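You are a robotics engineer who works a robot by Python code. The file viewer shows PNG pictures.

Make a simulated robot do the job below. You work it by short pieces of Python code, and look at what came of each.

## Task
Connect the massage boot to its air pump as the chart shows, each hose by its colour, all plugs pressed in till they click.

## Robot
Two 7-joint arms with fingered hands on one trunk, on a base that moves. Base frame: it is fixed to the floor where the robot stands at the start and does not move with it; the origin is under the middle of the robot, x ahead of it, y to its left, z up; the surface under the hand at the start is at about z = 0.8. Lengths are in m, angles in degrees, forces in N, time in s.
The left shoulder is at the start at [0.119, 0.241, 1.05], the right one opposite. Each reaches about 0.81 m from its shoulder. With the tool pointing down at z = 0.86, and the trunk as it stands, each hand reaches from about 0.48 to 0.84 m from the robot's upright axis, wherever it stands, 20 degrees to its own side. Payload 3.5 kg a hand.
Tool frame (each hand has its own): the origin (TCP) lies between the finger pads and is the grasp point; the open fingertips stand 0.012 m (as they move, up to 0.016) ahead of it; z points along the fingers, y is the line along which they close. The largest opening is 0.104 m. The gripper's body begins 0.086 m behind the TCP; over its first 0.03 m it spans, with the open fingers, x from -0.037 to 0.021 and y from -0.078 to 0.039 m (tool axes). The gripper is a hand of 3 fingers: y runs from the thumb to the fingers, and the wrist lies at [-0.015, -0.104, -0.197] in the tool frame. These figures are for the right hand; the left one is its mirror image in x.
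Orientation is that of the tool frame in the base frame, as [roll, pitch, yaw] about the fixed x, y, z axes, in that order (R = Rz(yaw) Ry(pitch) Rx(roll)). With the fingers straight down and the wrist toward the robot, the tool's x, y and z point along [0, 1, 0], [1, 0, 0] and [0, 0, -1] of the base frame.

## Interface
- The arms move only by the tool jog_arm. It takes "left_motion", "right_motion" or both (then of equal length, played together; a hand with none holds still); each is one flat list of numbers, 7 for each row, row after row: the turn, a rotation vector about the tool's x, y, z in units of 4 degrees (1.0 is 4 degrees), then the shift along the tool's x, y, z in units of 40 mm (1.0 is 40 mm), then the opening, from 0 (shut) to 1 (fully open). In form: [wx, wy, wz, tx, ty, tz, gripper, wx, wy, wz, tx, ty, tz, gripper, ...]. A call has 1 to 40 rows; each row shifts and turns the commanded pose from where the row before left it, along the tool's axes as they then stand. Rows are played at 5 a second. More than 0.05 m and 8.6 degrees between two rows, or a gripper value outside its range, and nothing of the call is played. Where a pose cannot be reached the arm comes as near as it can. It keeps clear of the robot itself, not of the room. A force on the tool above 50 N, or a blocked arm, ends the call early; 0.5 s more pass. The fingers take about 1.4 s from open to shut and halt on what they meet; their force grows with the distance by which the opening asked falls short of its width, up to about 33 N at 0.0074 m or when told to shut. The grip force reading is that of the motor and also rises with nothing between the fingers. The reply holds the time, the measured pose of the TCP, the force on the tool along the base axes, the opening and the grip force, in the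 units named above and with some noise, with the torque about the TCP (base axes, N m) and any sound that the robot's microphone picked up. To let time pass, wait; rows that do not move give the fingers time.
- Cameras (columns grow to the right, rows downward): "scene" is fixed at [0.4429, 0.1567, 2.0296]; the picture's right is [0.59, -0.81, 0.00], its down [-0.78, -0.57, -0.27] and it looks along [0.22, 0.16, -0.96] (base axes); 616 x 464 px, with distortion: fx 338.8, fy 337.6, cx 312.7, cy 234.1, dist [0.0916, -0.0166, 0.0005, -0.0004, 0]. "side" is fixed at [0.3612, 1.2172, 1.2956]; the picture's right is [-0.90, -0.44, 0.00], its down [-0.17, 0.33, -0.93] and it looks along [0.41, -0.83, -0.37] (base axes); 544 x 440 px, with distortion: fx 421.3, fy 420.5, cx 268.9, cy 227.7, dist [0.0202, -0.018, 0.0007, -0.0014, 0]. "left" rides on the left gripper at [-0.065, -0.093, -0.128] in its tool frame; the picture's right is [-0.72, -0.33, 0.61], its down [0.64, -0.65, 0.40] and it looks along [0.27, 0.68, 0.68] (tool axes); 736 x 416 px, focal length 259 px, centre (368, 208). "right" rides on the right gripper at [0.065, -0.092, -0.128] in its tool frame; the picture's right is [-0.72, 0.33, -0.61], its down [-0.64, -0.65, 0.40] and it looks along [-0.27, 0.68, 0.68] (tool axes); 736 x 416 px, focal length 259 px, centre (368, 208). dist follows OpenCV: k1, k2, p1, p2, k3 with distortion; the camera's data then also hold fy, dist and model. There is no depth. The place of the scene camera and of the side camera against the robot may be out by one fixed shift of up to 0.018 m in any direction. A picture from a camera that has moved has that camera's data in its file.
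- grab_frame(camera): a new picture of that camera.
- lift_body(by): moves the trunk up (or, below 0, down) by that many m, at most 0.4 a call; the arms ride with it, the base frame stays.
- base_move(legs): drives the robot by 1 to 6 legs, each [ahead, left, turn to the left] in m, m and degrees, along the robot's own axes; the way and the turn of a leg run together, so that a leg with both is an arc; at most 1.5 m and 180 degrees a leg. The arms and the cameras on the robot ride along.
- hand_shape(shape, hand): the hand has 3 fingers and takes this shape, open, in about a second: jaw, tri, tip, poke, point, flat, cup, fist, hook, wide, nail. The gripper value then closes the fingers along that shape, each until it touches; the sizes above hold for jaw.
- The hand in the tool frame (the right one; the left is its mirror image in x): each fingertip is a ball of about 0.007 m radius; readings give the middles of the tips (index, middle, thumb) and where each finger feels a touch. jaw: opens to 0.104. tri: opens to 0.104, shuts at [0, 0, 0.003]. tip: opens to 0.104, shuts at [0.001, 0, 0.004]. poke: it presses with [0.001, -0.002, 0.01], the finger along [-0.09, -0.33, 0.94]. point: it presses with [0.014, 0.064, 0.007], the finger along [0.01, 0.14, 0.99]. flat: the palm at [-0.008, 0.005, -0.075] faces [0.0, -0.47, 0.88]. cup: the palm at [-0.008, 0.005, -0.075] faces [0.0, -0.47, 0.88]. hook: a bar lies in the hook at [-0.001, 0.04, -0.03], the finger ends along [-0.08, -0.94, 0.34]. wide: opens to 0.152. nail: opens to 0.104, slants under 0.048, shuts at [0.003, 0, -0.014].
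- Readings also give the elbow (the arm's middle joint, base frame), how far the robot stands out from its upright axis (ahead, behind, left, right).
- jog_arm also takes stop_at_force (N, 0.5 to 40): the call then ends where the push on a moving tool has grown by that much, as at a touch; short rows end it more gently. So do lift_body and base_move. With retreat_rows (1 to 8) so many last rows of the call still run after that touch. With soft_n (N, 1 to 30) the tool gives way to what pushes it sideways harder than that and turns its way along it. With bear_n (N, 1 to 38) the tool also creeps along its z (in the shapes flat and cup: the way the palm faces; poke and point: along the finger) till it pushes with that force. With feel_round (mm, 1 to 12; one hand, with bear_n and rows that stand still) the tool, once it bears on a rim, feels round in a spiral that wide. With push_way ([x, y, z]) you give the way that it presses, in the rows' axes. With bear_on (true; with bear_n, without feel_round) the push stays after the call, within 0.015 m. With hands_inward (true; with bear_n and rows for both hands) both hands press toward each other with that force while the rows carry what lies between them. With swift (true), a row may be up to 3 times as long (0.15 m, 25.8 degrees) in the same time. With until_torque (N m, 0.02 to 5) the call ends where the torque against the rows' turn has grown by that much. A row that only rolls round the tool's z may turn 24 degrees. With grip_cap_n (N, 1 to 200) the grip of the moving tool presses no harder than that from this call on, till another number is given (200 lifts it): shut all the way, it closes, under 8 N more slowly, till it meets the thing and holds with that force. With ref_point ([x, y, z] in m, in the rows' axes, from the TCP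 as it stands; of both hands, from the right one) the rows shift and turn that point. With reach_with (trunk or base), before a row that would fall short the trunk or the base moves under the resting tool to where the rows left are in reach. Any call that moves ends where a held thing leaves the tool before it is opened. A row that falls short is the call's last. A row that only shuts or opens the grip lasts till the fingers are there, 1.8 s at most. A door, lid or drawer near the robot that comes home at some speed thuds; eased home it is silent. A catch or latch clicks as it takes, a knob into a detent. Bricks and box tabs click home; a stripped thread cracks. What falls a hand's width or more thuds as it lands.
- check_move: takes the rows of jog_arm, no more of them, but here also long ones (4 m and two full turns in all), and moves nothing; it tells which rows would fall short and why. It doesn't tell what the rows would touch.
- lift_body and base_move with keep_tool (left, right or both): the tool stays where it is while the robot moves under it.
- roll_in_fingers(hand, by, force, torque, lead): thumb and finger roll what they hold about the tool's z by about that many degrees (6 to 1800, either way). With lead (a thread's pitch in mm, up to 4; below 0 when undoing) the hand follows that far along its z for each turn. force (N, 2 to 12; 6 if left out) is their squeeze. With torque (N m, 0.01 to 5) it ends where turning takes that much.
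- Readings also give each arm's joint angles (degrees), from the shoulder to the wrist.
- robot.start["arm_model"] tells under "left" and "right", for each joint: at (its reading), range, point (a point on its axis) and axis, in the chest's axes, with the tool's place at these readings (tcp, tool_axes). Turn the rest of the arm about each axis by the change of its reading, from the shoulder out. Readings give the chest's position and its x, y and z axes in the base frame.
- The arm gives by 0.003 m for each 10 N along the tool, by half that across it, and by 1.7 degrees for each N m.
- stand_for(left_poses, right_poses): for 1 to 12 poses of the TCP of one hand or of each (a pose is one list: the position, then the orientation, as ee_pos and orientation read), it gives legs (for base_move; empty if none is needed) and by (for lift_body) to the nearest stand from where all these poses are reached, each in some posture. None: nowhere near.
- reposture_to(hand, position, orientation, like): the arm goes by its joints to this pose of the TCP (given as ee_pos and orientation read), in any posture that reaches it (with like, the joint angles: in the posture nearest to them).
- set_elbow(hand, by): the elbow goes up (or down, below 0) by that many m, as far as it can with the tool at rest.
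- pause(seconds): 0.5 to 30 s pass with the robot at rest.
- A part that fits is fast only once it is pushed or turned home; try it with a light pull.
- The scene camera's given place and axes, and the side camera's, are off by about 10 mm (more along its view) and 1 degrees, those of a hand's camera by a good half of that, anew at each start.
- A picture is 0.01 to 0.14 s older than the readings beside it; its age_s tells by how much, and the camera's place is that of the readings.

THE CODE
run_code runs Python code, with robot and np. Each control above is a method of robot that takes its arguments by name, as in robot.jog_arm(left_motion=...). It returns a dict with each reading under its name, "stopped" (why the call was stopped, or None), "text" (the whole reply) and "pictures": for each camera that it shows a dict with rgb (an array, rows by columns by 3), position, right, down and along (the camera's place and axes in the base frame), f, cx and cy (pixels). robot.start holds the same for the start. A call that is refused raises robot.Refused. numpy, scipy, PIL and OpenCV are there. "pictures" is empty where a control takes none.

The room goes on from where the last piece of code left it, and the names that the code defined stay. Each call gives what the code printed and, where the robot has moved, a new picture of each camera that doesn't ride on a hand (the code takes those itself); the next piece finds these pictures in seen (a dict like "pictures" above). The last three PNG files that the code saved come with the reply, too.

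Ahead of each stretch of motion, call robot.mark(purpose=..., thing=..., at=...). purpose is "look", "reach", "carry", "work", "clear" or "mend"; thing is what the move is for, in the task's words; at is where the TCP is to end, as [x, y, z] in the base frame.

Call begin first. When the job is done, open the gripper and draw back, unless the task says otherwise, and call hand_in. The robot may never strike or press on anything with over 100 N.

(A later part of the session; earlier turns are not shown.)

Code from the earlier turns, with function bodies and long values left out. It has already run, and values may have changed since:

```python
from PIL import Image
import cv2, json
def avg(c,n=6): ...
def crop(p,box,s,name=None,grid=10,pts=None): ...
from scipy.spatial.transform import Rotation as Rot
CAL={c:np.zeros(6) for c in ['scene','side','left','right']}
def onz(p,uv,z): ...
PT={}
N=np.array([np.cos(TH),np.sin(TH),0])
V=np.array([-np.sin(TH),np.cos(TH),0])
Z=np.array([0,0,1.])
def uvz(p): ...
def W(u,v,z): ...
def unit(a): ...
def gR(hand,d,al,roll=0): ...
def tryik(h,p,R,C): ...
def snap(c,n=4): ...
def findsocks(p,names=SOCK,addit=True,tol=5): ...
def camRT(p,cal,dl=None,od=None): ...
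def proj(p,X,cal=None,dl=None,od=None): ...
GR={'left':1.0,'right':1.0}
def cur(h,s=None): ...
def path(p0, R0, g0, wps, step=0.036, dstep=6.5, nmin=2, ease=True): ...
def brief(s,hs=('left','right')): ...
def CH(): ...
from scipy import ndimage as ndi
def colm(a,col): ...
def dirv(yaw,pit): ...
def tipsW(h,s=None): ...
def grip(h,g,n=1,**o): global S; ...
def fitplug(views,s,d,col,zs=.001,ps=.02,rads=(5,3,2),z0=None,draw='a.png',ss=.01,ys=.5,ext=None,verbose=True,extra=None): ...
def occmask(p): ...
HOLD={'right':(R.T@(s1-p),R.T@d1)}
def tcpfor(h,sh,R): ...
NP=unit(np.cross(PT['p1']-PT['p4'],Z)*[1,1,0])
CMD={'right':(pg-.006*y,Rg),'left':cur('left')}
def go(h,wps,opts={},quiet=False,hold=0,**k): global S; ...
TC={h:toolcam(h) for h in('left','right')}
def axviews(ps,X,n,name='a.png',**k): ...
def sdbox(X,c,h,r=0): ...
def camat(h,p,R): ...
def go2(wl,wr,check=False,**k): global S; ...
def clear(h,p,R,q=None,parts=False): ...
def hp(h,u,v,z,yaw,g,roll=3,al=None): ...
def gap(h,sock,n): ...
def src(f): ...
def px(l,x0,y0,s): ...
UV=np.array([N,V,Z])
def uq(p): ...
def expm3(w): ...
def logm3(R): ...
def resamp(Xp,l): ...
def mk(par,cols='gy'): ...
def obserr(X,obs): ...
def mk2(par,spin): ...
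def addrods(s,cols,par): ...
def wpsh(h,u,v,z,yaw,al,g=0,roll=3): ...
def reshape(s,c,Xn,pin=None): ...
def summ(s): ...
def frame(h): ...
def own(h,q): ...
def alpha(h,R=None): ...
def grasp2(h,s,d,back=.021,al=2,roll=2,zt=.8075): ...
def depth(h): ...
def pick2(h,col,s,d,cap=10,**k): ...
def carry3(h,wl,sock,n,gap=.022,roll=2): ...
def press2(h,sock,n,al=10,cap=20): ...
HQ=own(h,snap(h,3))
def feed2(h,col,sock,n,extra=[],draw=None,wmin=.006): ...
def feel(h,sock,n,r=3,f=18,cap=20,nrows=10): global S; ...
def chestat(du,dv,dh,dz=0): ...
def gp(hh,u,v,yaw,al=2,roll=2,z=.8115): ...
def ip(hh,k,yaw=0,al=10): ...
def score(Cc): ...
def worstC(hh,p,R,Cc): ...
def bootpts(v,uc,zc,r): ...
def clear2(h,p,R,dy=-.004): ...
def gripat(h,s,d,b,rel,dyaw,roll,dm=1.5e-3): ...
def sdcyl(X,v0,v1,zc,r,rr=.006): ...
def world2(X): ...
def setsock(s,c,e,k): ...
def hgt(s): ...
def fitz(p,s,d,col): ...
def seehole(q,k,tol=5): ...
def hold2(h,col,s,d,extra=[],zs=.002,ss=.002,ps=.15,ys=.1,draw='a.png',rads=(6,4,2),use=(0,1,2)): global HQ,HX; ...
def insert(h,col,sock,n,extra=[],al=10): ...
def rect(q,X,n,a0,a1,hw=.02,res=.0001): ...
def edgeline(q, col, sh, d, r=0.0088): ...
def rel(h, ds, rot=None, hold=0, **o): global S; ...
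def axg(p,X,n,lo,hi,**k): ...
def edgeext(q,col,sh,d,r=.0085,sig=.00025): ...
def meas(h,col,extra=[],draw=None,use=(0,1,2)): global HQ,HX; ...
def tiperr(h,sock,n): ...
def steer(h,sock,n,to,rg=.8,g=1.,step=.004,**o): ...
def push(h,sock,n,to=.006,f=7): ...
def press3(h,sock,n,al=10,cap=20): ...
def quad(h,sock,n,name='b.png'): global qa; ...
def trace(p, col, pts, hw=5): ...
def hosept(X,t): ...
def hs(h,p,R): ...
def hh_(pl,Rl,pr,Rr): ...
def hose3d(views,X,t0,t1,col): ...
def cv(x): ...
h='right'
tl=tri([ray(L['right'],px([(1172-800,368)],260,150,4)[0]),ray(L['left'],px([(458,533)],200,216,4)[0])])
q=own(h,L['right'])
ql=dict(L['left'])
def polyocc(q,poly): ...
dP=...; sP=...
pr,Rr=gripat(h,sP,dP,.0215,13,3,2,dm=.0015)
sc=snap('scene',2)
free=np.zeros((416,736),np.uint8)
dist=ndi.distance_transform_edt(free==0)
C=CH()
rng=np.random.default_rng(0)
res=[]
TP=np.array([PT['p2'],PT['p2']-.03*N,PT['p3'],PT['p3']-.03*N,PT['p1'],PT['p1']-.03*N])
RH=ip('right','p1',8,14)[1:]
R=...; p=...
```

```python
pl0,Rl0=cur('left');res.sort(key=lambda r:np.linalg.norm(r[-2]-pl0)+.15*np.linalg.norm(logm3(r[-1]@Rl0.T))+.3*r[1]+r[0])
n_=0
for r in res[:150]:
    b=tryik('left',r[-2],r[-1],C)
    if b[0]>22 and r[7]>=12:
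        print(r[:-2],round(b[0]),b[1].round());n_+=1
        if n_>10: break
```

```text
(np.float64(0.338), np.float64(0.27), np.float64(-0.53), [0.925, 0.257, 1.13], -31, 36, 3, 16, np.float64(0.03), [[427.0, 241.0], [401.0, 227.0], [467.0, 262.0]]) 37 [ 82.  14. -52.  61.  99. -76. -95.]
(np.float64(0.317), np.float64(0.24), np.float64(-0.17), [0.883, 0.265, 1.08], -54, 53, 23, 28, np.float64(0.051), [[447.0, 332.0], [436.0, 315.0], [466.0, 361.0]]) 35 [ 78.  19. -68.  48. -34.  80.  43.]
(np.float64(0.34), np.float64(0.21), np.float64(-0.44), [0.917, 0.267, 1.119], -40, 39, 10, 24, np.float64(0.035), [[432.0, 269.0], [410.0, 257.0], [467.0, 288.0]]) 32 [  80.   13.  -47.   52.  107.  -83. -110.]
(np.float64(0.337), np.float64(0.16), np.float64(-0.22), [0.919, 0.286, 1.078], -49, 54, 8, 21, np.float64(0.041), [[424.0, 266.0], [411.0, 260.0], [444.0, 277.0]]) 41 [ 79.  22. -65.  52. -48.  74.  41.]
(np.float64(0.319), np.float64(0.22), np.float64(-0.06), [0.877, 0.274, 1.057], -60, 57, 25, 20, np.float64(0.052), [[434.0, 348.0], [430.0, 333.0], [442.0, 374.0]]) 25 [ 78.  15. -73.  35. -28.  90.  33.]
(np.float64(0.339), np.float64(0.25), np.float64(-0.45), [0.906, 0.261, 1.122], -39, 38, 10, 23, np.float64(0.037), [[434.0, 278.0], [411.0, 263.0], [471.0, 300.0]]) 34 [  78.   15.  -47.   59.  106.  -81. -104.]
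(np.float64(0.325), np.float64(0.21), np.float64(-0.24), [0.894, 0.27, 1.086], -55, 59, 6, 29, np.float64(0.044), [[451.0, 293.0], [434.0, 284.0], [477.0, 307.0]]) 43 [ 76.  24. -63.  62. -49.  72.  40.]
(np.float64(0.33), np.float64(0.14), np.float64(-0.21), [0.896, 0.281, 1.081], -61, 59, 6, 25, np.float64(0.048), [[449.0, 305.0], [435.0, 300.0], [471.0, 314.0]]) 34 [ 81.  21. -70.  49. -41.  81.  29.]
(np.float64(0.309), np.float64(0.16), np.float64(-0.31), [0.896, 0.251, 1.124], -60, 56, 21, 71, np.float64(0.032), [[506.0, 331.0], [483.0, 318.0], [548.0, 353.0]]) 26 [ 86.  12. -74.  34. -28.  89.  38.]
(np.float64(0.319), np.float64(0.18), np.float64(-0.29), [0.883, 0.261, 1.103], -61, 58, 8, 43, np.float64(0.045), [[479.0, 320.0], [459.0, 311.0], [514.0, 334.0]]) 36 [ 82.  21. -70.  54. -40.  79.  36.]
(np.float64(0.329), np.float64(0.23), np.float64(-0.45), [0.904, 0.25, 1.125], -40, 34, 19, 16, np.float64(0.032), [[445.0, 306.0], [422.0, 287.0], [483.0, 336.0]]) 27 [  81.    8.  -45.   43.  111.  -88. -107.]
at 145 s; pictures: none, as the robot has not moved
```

```python
sP=sP-.001*dP
pr,Rr=gripat(h,sP,dP,.0215,12,2,2,dm=.0009)
go(h,[(pr,Rr,.26)],step=.008)
p,R=cur(h);er=R.T@(pr-p);print('left over (tool)',er)
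if abs(er[2])>.0011 or abs(er[0])>.0018: rel(h,[R@(er*[.9,0,.9])])
grip(h,0.,grip_cap_n=10)
p,R=cur(h);HOLD[h]=(R.T@(sP-p),R.T@dP)
sg,dg=meas(h,'y',draw='a.png');dp=depth(h)
LV=hp('left',.906,.261,1.122,-39,.3,10,38)
pl0,Rl0=cur('left');wl=[(pl0-.025*Rl0[:,2],Rl0,.3),hp('left',.848,.225,1.055,-32,.3,6,37),LV]
a_=np.degrees(np.arcsin(HOLD[h][1][2]));wr=carry3(h,[(.927,.123,1.009,-16,11)],'p2',NP,gap=.024)
Rn=expm3(np.radians(2)*np.cross(NP,Z))@wr[-1][1];wr[-1]=(tcpfor(h,PT['p2']-.024*NP-.0005*Z,Rn),Rn,0)
Pl,Pr=path(*CMD['left'],.3,wl),path(*CMD[h],0,wr);print(len(Pl),len(Pr),[float(hh_(*a[:2],*Pr[min(i,len(Pr)-1)][:2])[0]) for i,a in enumerate(Pl)])
GR['left']=.3;go2(wl,wr,check=True);GR['left']=0
```

```text
t 146.7 stopped None
right uvz [0.9216 0.1285 1.0006] rpy [177.7, 29.5, 166.7] F(uvz) [ 0.2 -0.3 -0.7] w 0.028 gf 0.1 
   tips [[0.0057, 0.0205, 0.0045], [-0.0106, 0.0209, 0.0032], [0.0002, -0.0208, 0.0029]] q [105.1, 35.9, -117.3, 96.7, 58.1, -27.6, 8.1] elbow [ 0.6493 -0.153   1.2773]
  > right joints allow a turn about the tool's z of: [80.0, 0.0]
   err [ 0.0001 -0.     -0.0006] [ 0.11  0.08 -0.34]
left over (tool) [-0.0002  0.     -0.0006]
t 147.8 stopped None
right uvz [0.9215 0.1285 1.0004] rpy [177.7, 29.5, 166.7] F(uvz) [-0.3  1.   0.3] w 0.0126 gf 9.8 
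   tips [[0.0057, 0.0099, 0.0041], [-0.0103, 0.0138, 0.0044], [0.0006, -0.0147, 0.0033]] q [105.1, 35.9, -117.3, 96.7, 58.1, -27.6, 8.1] elbow [ 0.6493 -0.153   1.2773]
  > left_mean force: [-0.55, 0.14, -0.35]
  > right_mean force: [-0.09, 0.3, 0.25]
  > right_touch: [[0.0041, 0.006, 0.0012], [-0.0103, 0.0078, 0.0019], [-0.0003, -0.0089, 0.0012]]
  > right joints allow a turn about the tool's z of: [80.0, 0.0]
   edge: n 21 span -22.5..-12.5 mm, tip off 1.2 mm, mid off 0.2 mm, slope 1.8 deg, rms 0.07
shoulder [0.9408 0.1198 1.0068] yaw -22.7 pitch 12.2 sd [0.0007 0.0008 0.0009] [2.5 2.5] n [25] rms 0.34
   turned 5.4 rel alpha 17.2 [(27.0, 7.1, 2.9), (11.0, 2.9, 2.5), (21.0, 4.7, 2.1)]
9 6 [0.041, 0.042, 0.035, 0.028, 0.037, 0.051, 0.065, 0.073, 0.077]
9 every row is in reach
left fingertips at the last pose, as now bent (base frame): [[0.854, 0.387, 1.117], [0.867, 0.38, 1.127], [0.867, 0.398, 1.118]]
right fingertips at the last pose, as now bent (base frame): [[0.873, 0.272, 1.003], [0.888, 0.278, 1.009], [0.881, 0.249, 1.005]]
at 148 s; pictures: scene, side, a.png
```

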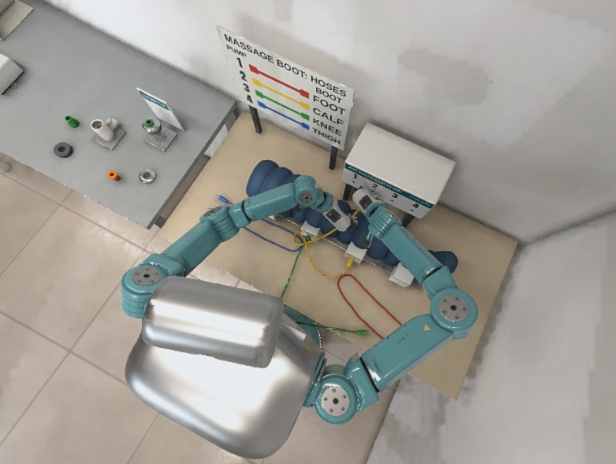

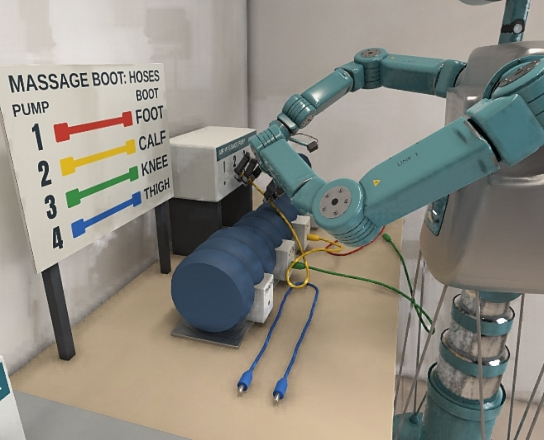

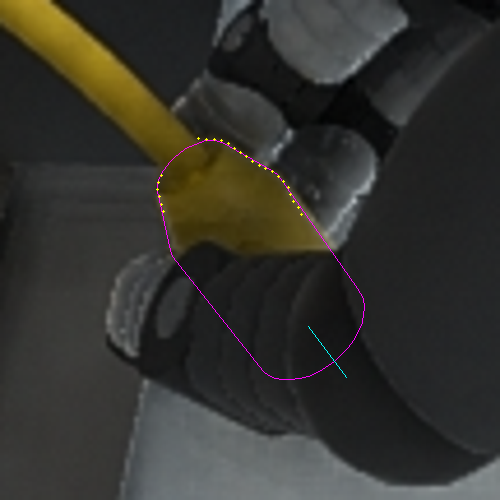

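```python
L={'right':snap('right',3),'left':snap('left',3)}
q=own(h,L['right']);ql=dict(L['left']);occmask(ql)
a=ql['rgb'].astype(float);ql['occ']=ndi.binary_dilation(ndi.binary_opening(a.max(2)<75,iterations=2)&(colm(a,'y')<.2),iterations=2)
ql['occ'][int(proj(ql,tipsW(h)[0])[0,1])-14:,:]=True
ee=edgeext(q,'y',sg,dg)
sg,dg=fitplug([q,ql],sg,dg,'y',zs=.003,ss=.003,ps=.15,ys=.15,rads=(4,2),ext=ee,draw='a.png')
p,R=cur(h);HOLD[h]=(R.T@(sg-p),R.T@dg);print(HOLD[h],depth(h))
crop(L['left'],(240,290,380,416),6,'b.png',grid=0,pts=proj(L['left'],tipsW(h)))
```

```text
edge: n 21 span -22.5..-12.5 mm, tip off 0.2 mm, mid off 0.0 mm, slope 0.3 deg, rms 0.08
shoulder [0.9408 0.1195 1.0071] yaw -24.0 pitch 13.6 sd [0.0005 0.0008 0.0009] [2.2 2.1] n [25, 11] rms 0.40
(array([-0.0218, -0.0015,  0.0045]), array([-0.961 , -0.0506,  0.272 ])) [(27, 6.9, np.float64(2.9)), (12, 3.1, np.float64(2.5)), (21, 4.5, np.float64(2.1))]
at 148 s; pictures: a.png, b.png
```

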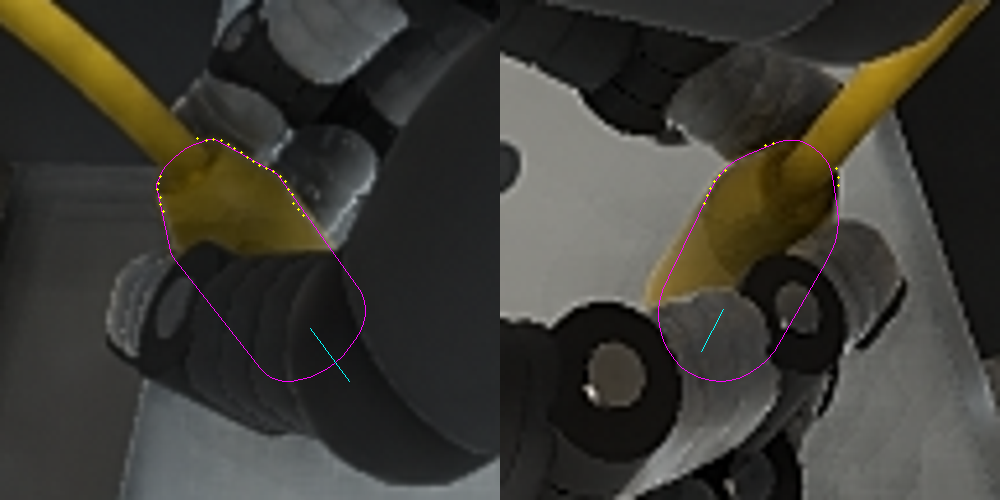

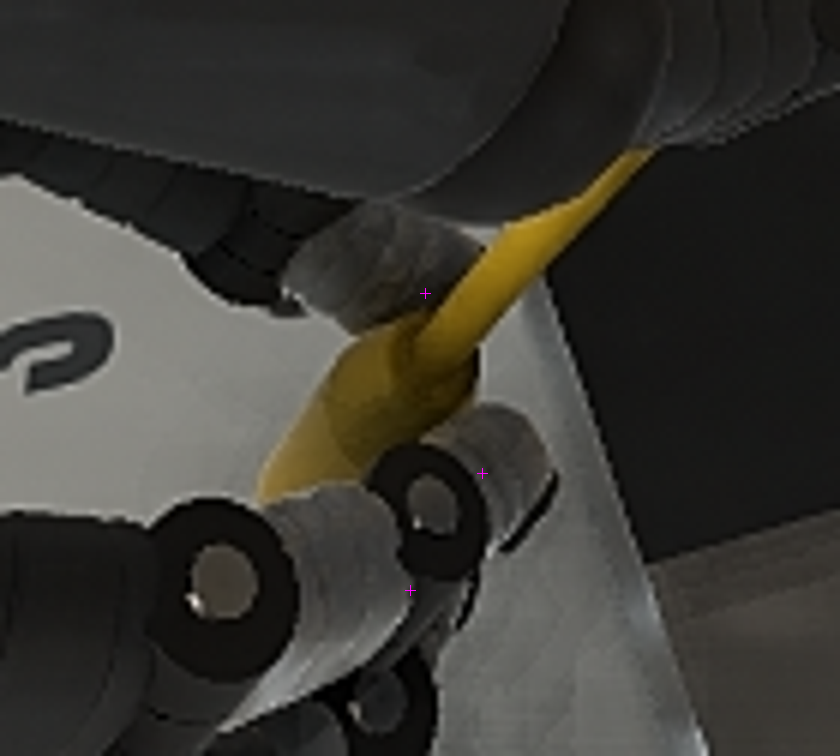

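```python
p0_,R=cur(h)
S=robot.jog_arm(right_motion=[0,0,0,0,0,0,.22, 0,0,0,0,0,-.0026/.04,.22, 0,0,0,0,0,0,.22, 0,0,0,0,0,0,0.],grip_cap_n=10);GR[h]=0;CMD[h]=cur(h);brief(S)
p,R=cur(h);print('moved (tool)',R.T@(p-p0_));HOLD[h]=(R.T@(sP-p),R.T@dP)
L={'right':snap('right',2),'left':snap('left',2)}
q=own(h,L['right']);ql=dict(L['left']);polyocc(ql,px([(0,490),(260,490),(360,478),(400,440),(470,400),(560,400),(560,756),(0,756)],240,290,6))
ql['occ'][:int(290+335/6),:]=True
sg,dg=fitplug([q,ql],sP,dP,'y',zs=.003,ss=.003,ps=.15,ys=.15,rads=(5,3,2),draw='a.png');HOLD[h]=(R.T@(sg-p),R.T@dg);print(HOLD[h],depth(h));edgeline(q,'y',sg,dg)
```

```text
t 150.2 stopped None
left uvz [0.8465 0.1548 0.9664] rpy [178.1, -36.7, -19.7] F(uvz) [-0.5  0.5  0.4] w 0.0 gf 7.0 
   tips [[-0.0067, 0.0031, 0.0043], [0.012, 0.0051, 0.0046], [0.0, -0.0125, 0.0034]] q [54.9, 5.3, -49.5, 78.4, 69.2, -64.8, -85.8] elbow [0.609  0.4862 1.0672]
right uvz [0.9193 0.1282 1.0029] rpy [177.7, 29.5, 166.7] F(uvz) [-0.2  0.   0.3] w 0.0138 gf 9.9 
   tips [[0.0061, 0.0119, 0.0039], [-0.0103, 0.0138, 0.0044], [0.0001, -0.0143, 0.0027]] q [105.4, 36.0, -117.3, 97.0, 58.4, -27.8, 8.0] elbow [ 0.6507 -0.1521  1.2812]
  > left_mean force: [-0.48, -0.01, 0.18]
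  > right_mean force: [0.18, -0.1, -0.1]
  > right_touch: [[0.0031, 0.0067, 0.0027], [-0.0098, 0.0079, 0.0021], [0.0007, -0.0093, 0.0037]]
  > right joints allow a turn about the tool's z of: [80.0, 0.0]
moved (tool) [ 0.0005 -0.0011 -0.0032]
shoulder [0.9399 0.1182 1.0061] yaw -27.6 pitch 14.9 sd [0.0003 0.0006 0.0004] [1.6 1.1] n [26, 24] rms 0.40
(array([-0.0215, -0.0019,  0.0084]), array([-0.9631, -0.11  ,  0.2456])) [(29, 2.7, np.float64(1.2)), (13, -0.7, np.float64(2.3)), (21, -0.6, np.float64(-1.0))]
   edge: n 21 span -22.5..-12.5 mm, tip off 1.4 mm, mid off -0.2 mm, slope 2.8 deg, rms 0.10
at 150 s; pictures: scene, side, a.png
```

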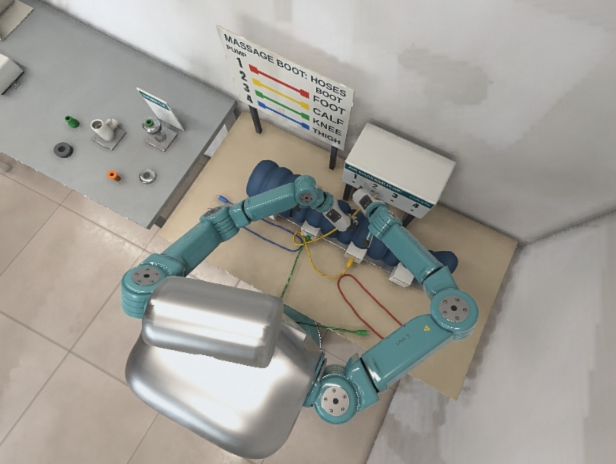

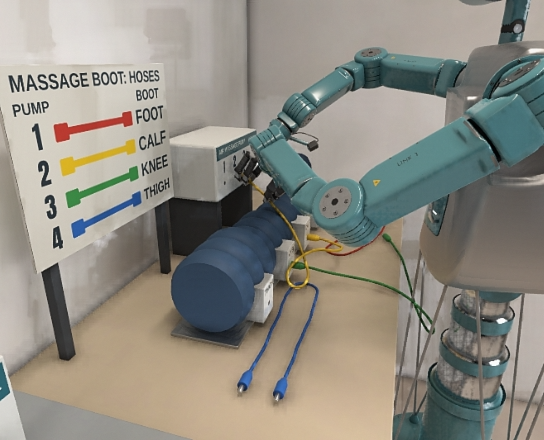

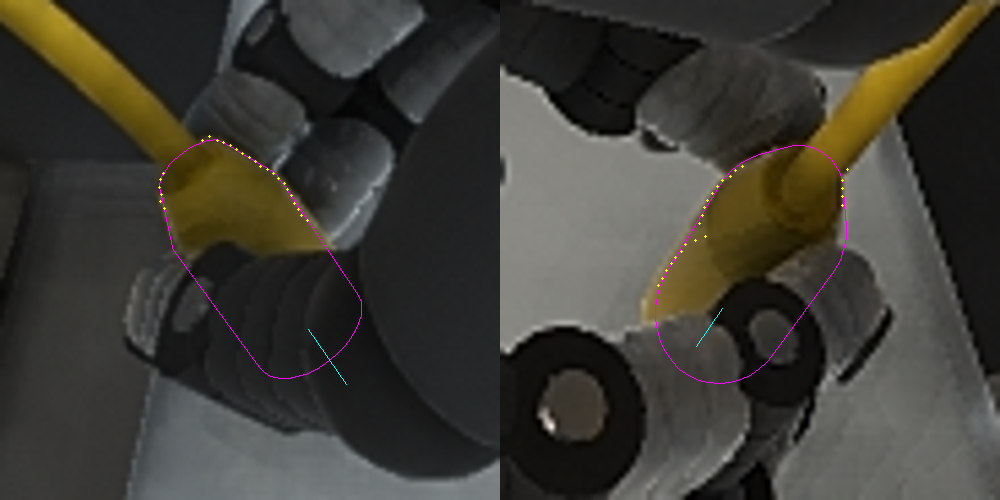

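```python
dg=unit(dg+.03*(.6*V+.8*Z));sg=sg+.0006*Z;HOLD[h]=(R.T@(sg-p),R.T@dg)
wr=carry3(h,[(.927,.123,1.009,-14,10)],'p2',NP,gap=.023)
Rn=expm3(np.radians(1)*np.cross(NP,Z))@wr[-1][1];wr[-1]=(tcpfor(h,PT['p2']-.023*NP-.0012*Z,Rn),Rn,0)
robot.mark(purpose='carry',thing='yellow hose plug to pump socket 2',at=[float(x) for x in wr[-1][0]])
grip('left',.26)
go2(wl,wr,step=.045,dstep=8)
def aimlook(h,col,sock,n,other,name='b.png'):
    global QO
    sg,dg=meas(h,col,draw=None);QO=snap(other,3);e,ga,dg,tp=tiperr(h,sock,n);print('tip error to correct',uvz(e),'gap %.4f'%ga)
    axviews([HQ,QO],PT[sock],n,name,a0=-.06,a1=.01);return sg,dg
sg,dg=aimlook(h,'y','p2',NP,'left');Image.fromarray(QO['rgb']).save('a.png')
```

```text
t 151.3 stopped None
left uvz [0.8464 0.1547 0.9664] rpy [178.1, -36.9, -19.7] F(uvz) [ 0.3  0.1 -0.2] w 0.0254 gf 0.1 
   tips [[-0.0062, 0.0213, 0.0042], [0.0107, 0.0211, 0.0042], [0.0003, -0.0213, 0.0034]] q [54.8, 5.3, -49.5, 78.4, 69.2, -64.8, -85.9] elbow [0.609  0.4862 1.0672]
  > left_mean force: [0.08, 0.01, 0.11]
  > right_mean force: [-0.02, -0.19, 0.18]
  > right_touch: [[0.0048, 0.0077, 0.0032], [-0.0094, 0.0075, 0.003], [0.0003, -0.0085, 0.0034]]
  > left joints allow a turn about the tool's z of: [140.0, -70.0]
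t 153.1 stopped None
left uvz [0.9056 0.2603 1.124 ] rpy [167.1, -37.5, -23.1] F(uvz) [ 1.  -0.  -0.1] w 0.029 gf 0.1 
   tips [[-0.0061, 0.0224, 0.0042], [0.0125, 0.0224, 0.0042], [0.0001, -0.0238, 0.004]] q [75.1, 9.4, -34.7, 57.1, 94.6, -88.4, -103.5] elbow [0.6592 0.5176 1.1663]
right uvz [0.9104 0.1314 1.0134] rpy [178.3, 14.0, -166.5] F(uvz) [-0.2  0.3 -1.2] w 0.0131 gf 10.0 
   tips [[0.0061, 0.0119, 0.0039], [-0.0103, 0.0138, 0.0044], [-0.0003, -0.0144, 0.0025]] q [96.4, 32.9, -100.7, 72.0, 125.0, -50.7, -72.9] elbow [ 0.6558 -0.1359  1.2478]
  > right_touch: [[0.005, 0.0075, 0.0027], [-0.0101, 0.0081, 0.004], [-0.0004, -0.0085, 0.0028]]
  > left joints allow a turn about the tool's z of: [80.0, -200.0]
  > right joints allow a turn about the tool's z of: [30.0, -60.0]
   err [-0.0004 -0.0007  0.002 ]
   err [ 0.0029 -0.0003  0.0014]
   edge: n 22 span -22.5..-12.0 mm, tip off 0.3 mm, mid off 0.1 mm, slope 0.4 deg, rms 0.07
shoulder [0.9322 0.1321 1.0121] yaw 1.4 pitch 0.3 sd [0.0005 0.0008 0.0009] [2.4 2.6] n [26] rms 0.29
   turned 1.3 rel alpha 13.6 [(28.0, 3.9, 1.2), (12.0, 0.7, 0.4), (20.0, 0.7, -0.3)]
tip error to correct [ 0.     -0.0002 -0.0014] gap 0.0214
at 153 s; pictures: scene, side, b.png, a.png
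```

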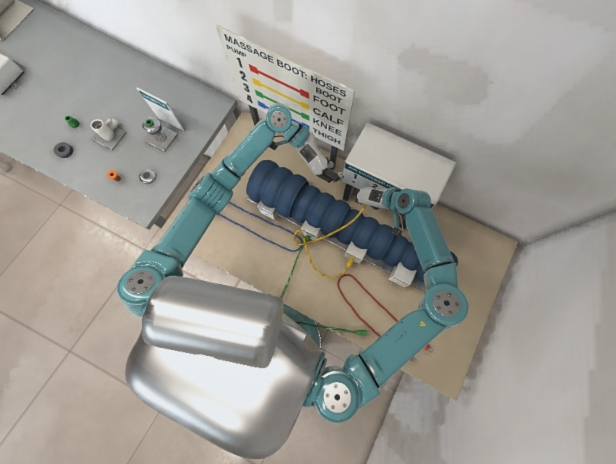

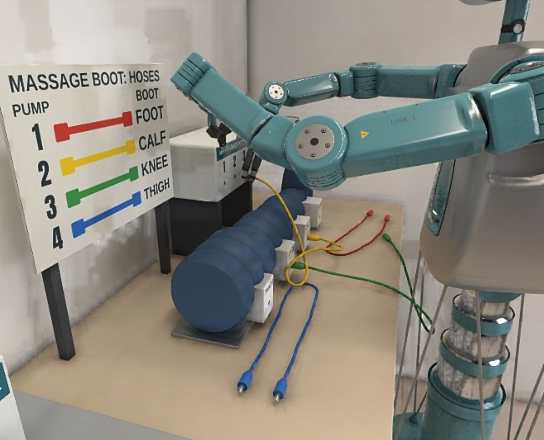

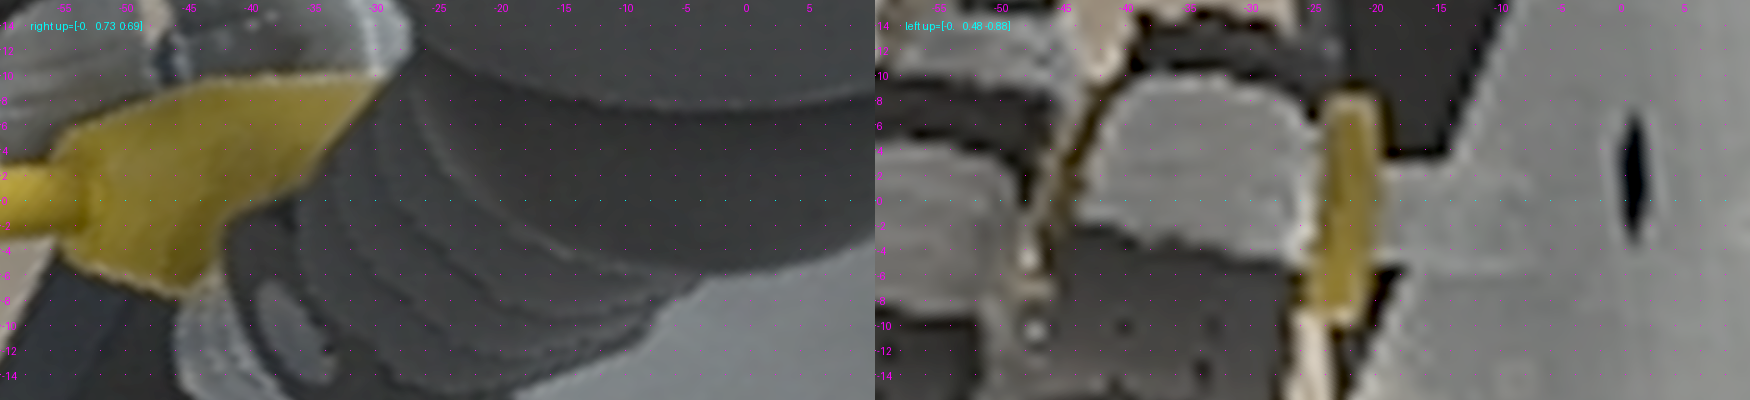

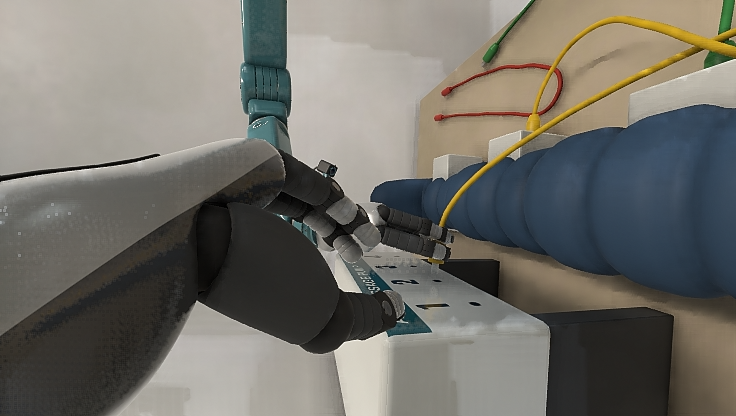

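```python
def edir(q,X,n):
    _,t=camRT(q,CAL[q['name']]);e=unit(np.cross(X-t,n));return e if e@V>0 else -e
def solve2(qa_,a,qb_,b,X,n):
    A=np.array([edir(qa_,X,n),edir(qb_,X,n),n]);return np.linalg.solve(A,np.array([a,b,0])/1000)
def nudge(h,d,n,adv,w=None,**o):
    p,R=cur(h);tp=R@(HOLD[h][0]+.015*HOLD[h][1]);w=np.zeros(3) if w is None else w;rel(h,[d+adv*n-(expm3(w)@tp-tp)],[w],**o)
def zoomax(q,sock,n,name=None,lo=40,hi=190):
    im=axg(q,PT[sock],n,lo,hi,a0=-.03,a1=.008,hw=.014,res=.00005);
    if name: im.save(name)
    return im
d=solve2(HQ,-1.0,QO,3.3,PT['p2'],NP);print(uvz(d))
robot.mark(purpose='work',thing='yellow hose plug into pump socket 2',at=[float(x) for x in PT['p2']-cur(h)[1]@HOLD[h][0]])
nudge(h,d,NP,.003,np.radians(1.2)*V)
sg,dg=aimlook(h,'y','p2',NP,'left');zoomax(QO,'p2',NP,'a.png')
```

```text
[-0.      0.0014 -0.003 ]
t 153.9 stopped None
right uvz [0.9117 0.1348 1.0106] rpy [177.9, 13.1, -166.3] F(uvz) [-0.2  1.2 -0.8] w 0.0131 gf 9.4 
   tips [[0.0061, 0.0119, 0.0039], [-0.0103, 0.0138, 0.0044], [0.0008, -0.0147, 0.0032]] q [95.6, 31.6, -99.9, 69.1, 126.1, -52.4, -74.3] elbow [ 0.6609 -0.1313  1.2469]
  > right_touch: [[0.0053, 0.0081, 0.0037], [-0.0103, 0.0083, 0.0029], [0.0, -0.0087, 0.0031]]
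  > right joints allow a turn about the tool's z of: [30.0, -50.0]
   moved [ 0.0013  0.0034 -0.0028]
   edge: n 22 span -22.5..-12.0 mm, tip off 0.2 mm, mid off -0.0 mm, slope 0.4 deg, rms 0.06
shoulder [0.934  0.1358 1.0093] yaw 0.8 pitch 1.1 sd [0.0005 0.0009 0.001 ] [2.4 2.5] n [30] rms 0.34
   turned 1.9 rel alpha 11.8 [(28.0, 3.4, 0.2), (12.0, 0.6, 1.5), (21.0, 1.2, 0.1)]
tip error to correct [ 0.     -0.0038  0.0013] gap 0.0196
at 154 s; pictures: scene, side, b.png, a.png
```

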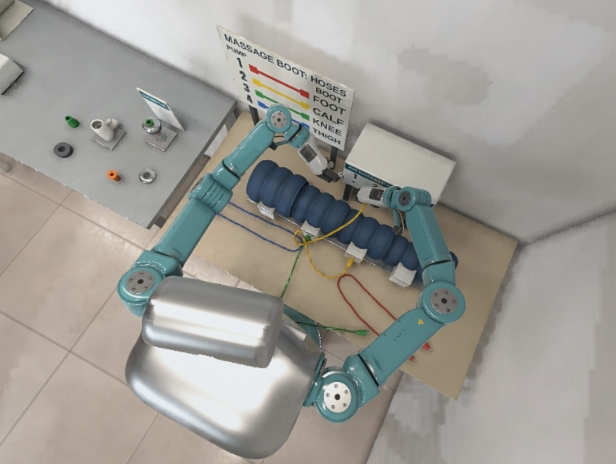

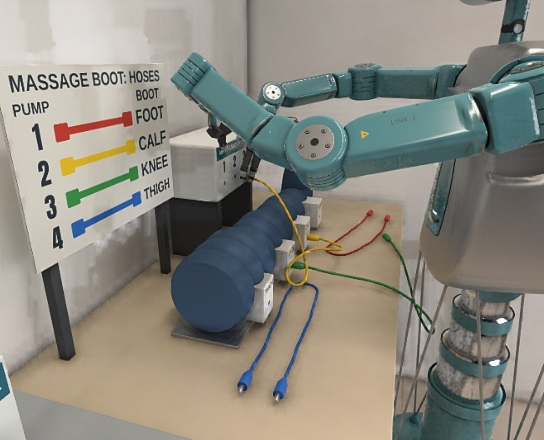

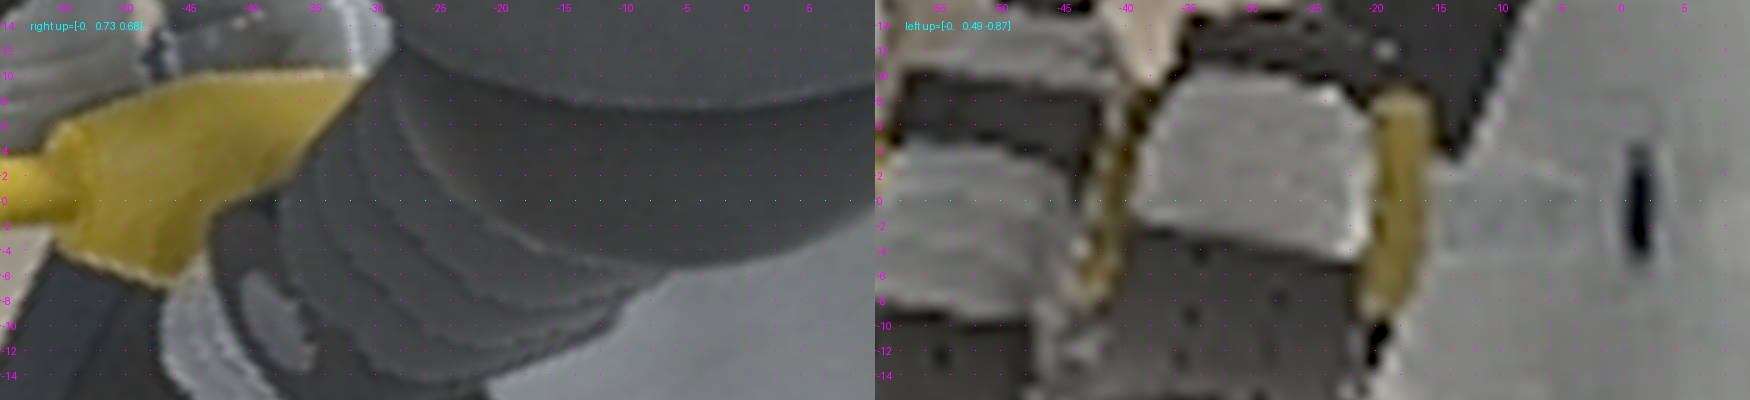

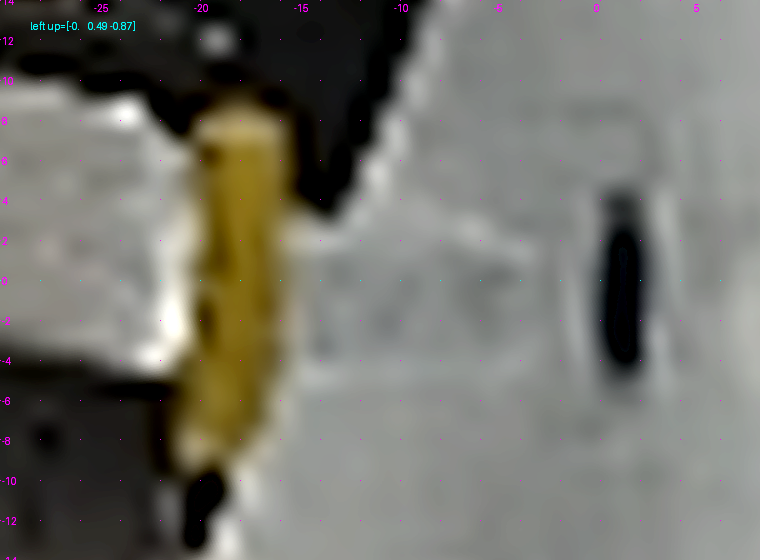

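```python
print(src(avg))
def posefrom(h,q):
    Rt=np.array([q['right'],q['down'],q['along']]).T@np.array([TC[h]['right'],TC[h]['down'],TC[h]['along']]);Rt=Rot.from_matrix(Rt).as_matrix();return q['position']-Rt@TC[h]['position'],Rt
fr_=[frame('right') for i in range(6)];p,R=cur(h)
for f_ in fr_: a,b=posefrom(h,f_);print(uvz(a-p),np.degrees(logm3(b@R.T)).round(2))
q=snap('right',8);findsocks(q,['p1','p2','p3','p4'],addit=False,tol=8)
edgeline(q,'y',PT['p2']-.0196*NP,NP,.0085);edgeline(HQ,'y',PT['p2']-.0196*NP,NP,.0085)
Image.fromarray(q['rgb']).resize((1472,832),Image.BICUBIC).save('a.png')
```

```text
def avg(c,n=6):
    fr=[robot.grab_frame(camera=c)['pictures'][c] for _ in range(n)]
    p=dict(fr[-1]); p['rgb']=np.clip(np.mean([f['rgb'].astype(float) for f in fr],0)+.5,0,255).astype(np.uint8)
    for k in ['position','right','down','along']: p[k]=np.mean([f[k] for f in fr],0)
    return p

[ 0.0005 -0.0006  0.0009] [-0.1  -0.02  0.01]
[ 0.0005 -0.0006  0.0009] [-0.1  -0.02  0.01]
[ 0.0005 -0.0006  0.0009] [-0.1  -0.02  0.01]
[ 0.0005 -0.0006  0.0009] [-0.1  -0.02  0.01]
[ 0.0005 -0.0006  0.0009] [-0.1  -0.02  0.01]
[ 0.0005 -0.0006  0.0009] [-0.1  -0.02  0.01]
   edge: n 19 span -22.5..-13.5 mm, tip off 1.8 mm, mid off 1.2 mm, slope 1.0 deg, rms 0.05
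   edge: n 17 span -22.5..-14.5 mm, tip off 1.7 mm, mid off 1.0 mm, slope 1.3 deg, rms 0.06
at 154 s; pictures: a.png
```

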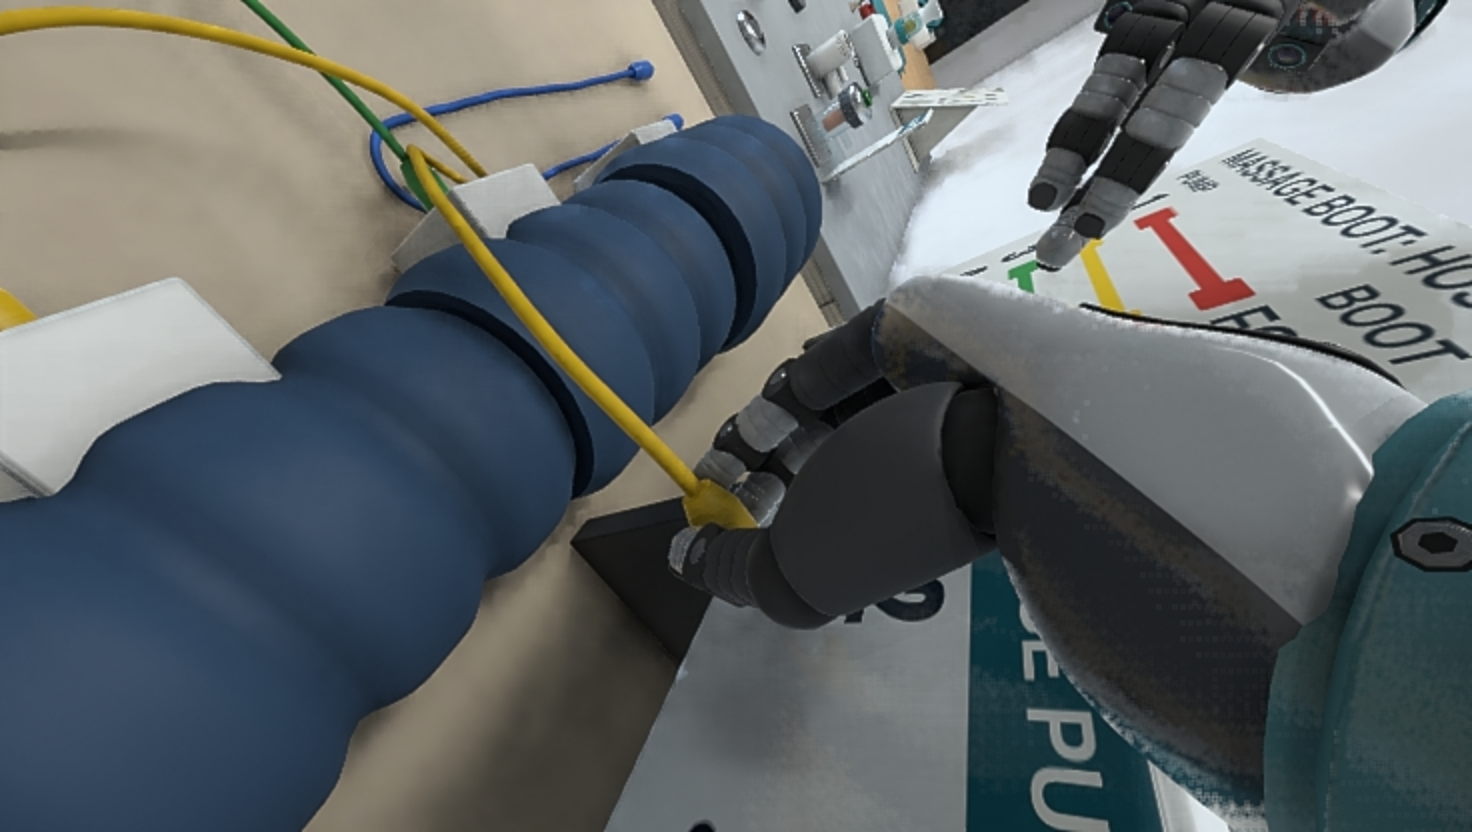

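```python
def push2(h,sock,n,d,to=.006,f=7):
    ga=gap(h,sock,n);k=int(np.ceil((ga-.001-to)/.004));rel(h,[d+.001*n]+[(ga-.001-to)/k*n]*k,stop_at_force=f);print('gap now %.4f'%gap(h,sock,n));return gap(h,sock,n)<.0105
ok=push2(h,'p2',NP,-.0007*V-.0014*Z)
if ok: ok=press3(h,'p2',NP,al=13,cap=18)
print(ok)
QO=snap('left',3);axviews([own(h,frame(h)),QO],PT['p2'],NP,'b.png',a0=-.06,a1=.01);zoomax(QO,'p2',NP,'a.png')
```

```text
t 155.7 stopped None
right uvz [0.9223 0.1337 1.0091] rpy [178.5, 12.7, -166.0] F(uvz) [-6.6  1.2 -0.9] w 0.0132 gf 10.2 
   tips [[0.0071, 0.0127, 0.0043], [-0.0103, 0.0138, 0.0044], [0.0008, -0.0147, 0.0032]] q [95.8, 29.0, -100.8, 63.8, 128.5, -54.3, -77.2] elbow [ 0.6656 -0.1178  1.2442]
  > right_touch: [[0.0048, 0.0081, 0.0026], [-0.0097, 0.0083, 0.0028], [-0.0001, -0.0085, 0.003]]
  > right joints allow a turn about the tool's z of: [30.0, -40.0]
   moved [ 0.0105 -0.0011 -0.0015]
gap now 0.0091
t 157.0 stopped None
right uvz [0.9306 0.1344 1.0082] rpy [178.4, 12.1, -165.6] F(uvz) [-20.9  -1.1   1.3] w 0.0141 gf 17.8 
   tips [[0.0062, 0.0146, 0.0039], [-0.0106, 0.0123, 0.003], [0.0067, -0.0119, 0.0023]] q [94.7, 26.0, -99.4, 57.4, 129.5, -57.6, -80.1] elbow [ 0.6741 -0.1044  1.2408]
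  > right_touch: [[0.0065, 0.0096, 0.0029], [-0.0085, 0.0071, 0.0033], [0.0049, -0.009, 0.0009]]
  > right joints allow a turn about the tool's z of: [30.0, -20.0]
   moved [ 0.0083  0.0007 -0.0009]
gap now 0.0008
False
at 157 s; pictures: scene, side, b.png, a.png
```

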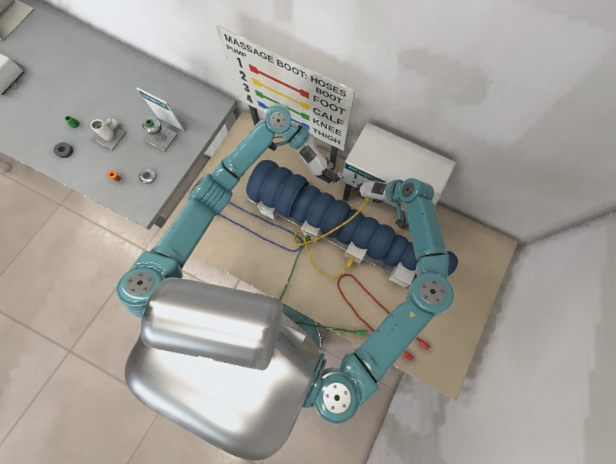

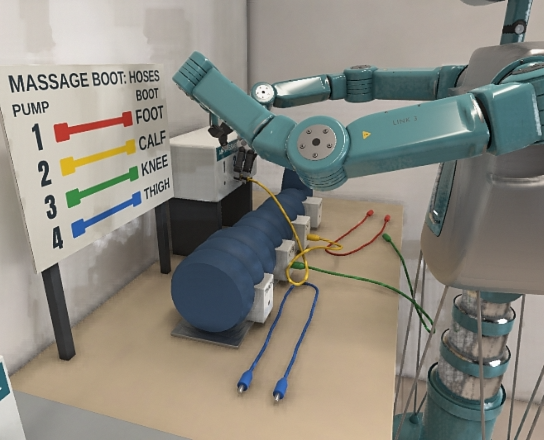

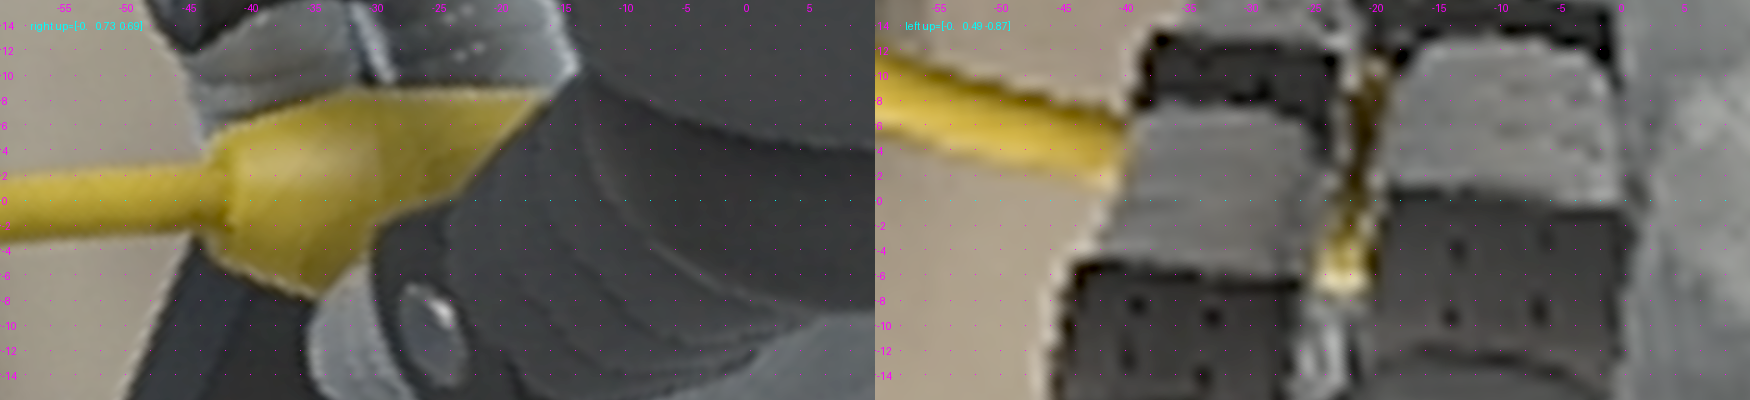

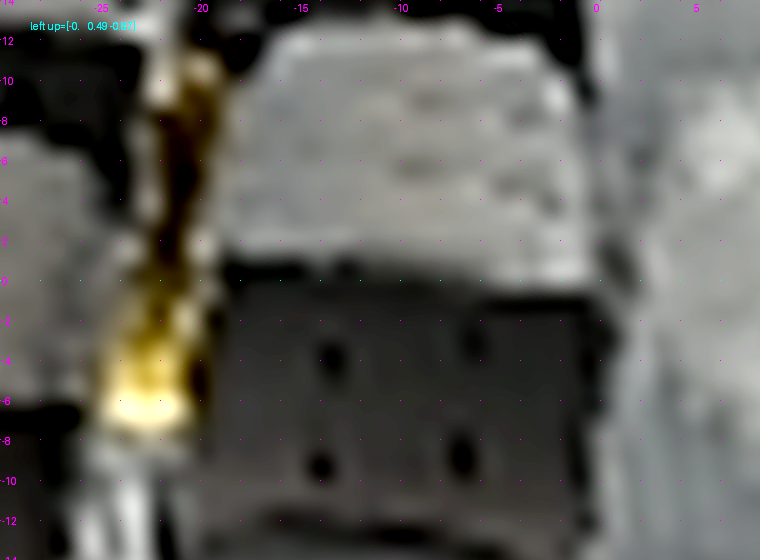

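```python
import inspect
qr=frame('right');ql=frame('left')
from PIL import Image
Image.fromarray(qr['rgb']).resize((1472,832),Image.LANCZOS).save('a.png')
Image.fromarray(ql['rgb']).resize((1472,832),Image.LANCZOS).save('b.png')
axviews([own('right',qr),ql],PT['p2'],NP,'c.png',a0=-.07,a1=.01)
print(S['text'])
```

```text
clock: 157.0
left_ee_pos: [0.856, 0.3875, 1.1259]
left_orientation: [167.4, -37.6, -23.0]
left_contact_force: [0.3, 0.2, 0.2]
left_ft_torque: [-0.02, 0.03, 0.0]
left_grip_width: 0.029
left_grasp_force: 0.1
left_shape: jaw
left_fingertips: [[-0.0061, 0.0224, 0.0042], [0.0125, 0.0224, 0.0042], [0.0001, -0.0238, 0.004]]
left_joint angles: [75.1, 9.5, -34.8, 57.6, 94.4, -88.2, -103.1]
left_elbow: [0.5727, 0.6056, 1.1657]
right_ee_pos: [0.9012, 0.2681, 1.0082]
right_orientation: [178.4, 12.1, -165.6]
right_contact_force: [-20.5, -4.1, 1.3]
right_ft_torque: [0.0, 0.0, 0.14]
right_grip_width: 0.0141
right_grasp_force: 17.8
right_shape: jaw
right_fingertips: [[0.0062, 0.0146, 0.0039], [-0.0106, 0.0123, 0.003], [0.0067, -0.0119, 0.0023]]
right_touch: [[0.0065, 0.0096, 0.0029], [-0.0085, 0.0071, 0.0033], [0.0049, -0.009, 0.0009]]
right_joint angles: [94.7, 26.0, -99.4, 57.4, 129.5, -57.6, -80.1]
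right_elbow: [0.6821, -0.0054, 1.2408]
right joints allow a turn about the tool's z of: [30.0, -20.0]
trunk travel left (down, up): [-0.345, 0.409]
robot x, y, heading: [0.2874, 0.2759, 10.4]
stands out: [0.639, 0.24, 0.347, 0.416]
chest position: [0.3161, 0.281, 1.249]
chest axes: [[0.9796, 0.1783, -0.0928], [-0.1791, 0.9838, 0.0], [0.0913, 0.0166, 0.9957]]
at 157 s; pictures: a.png, b.png, c.png
```

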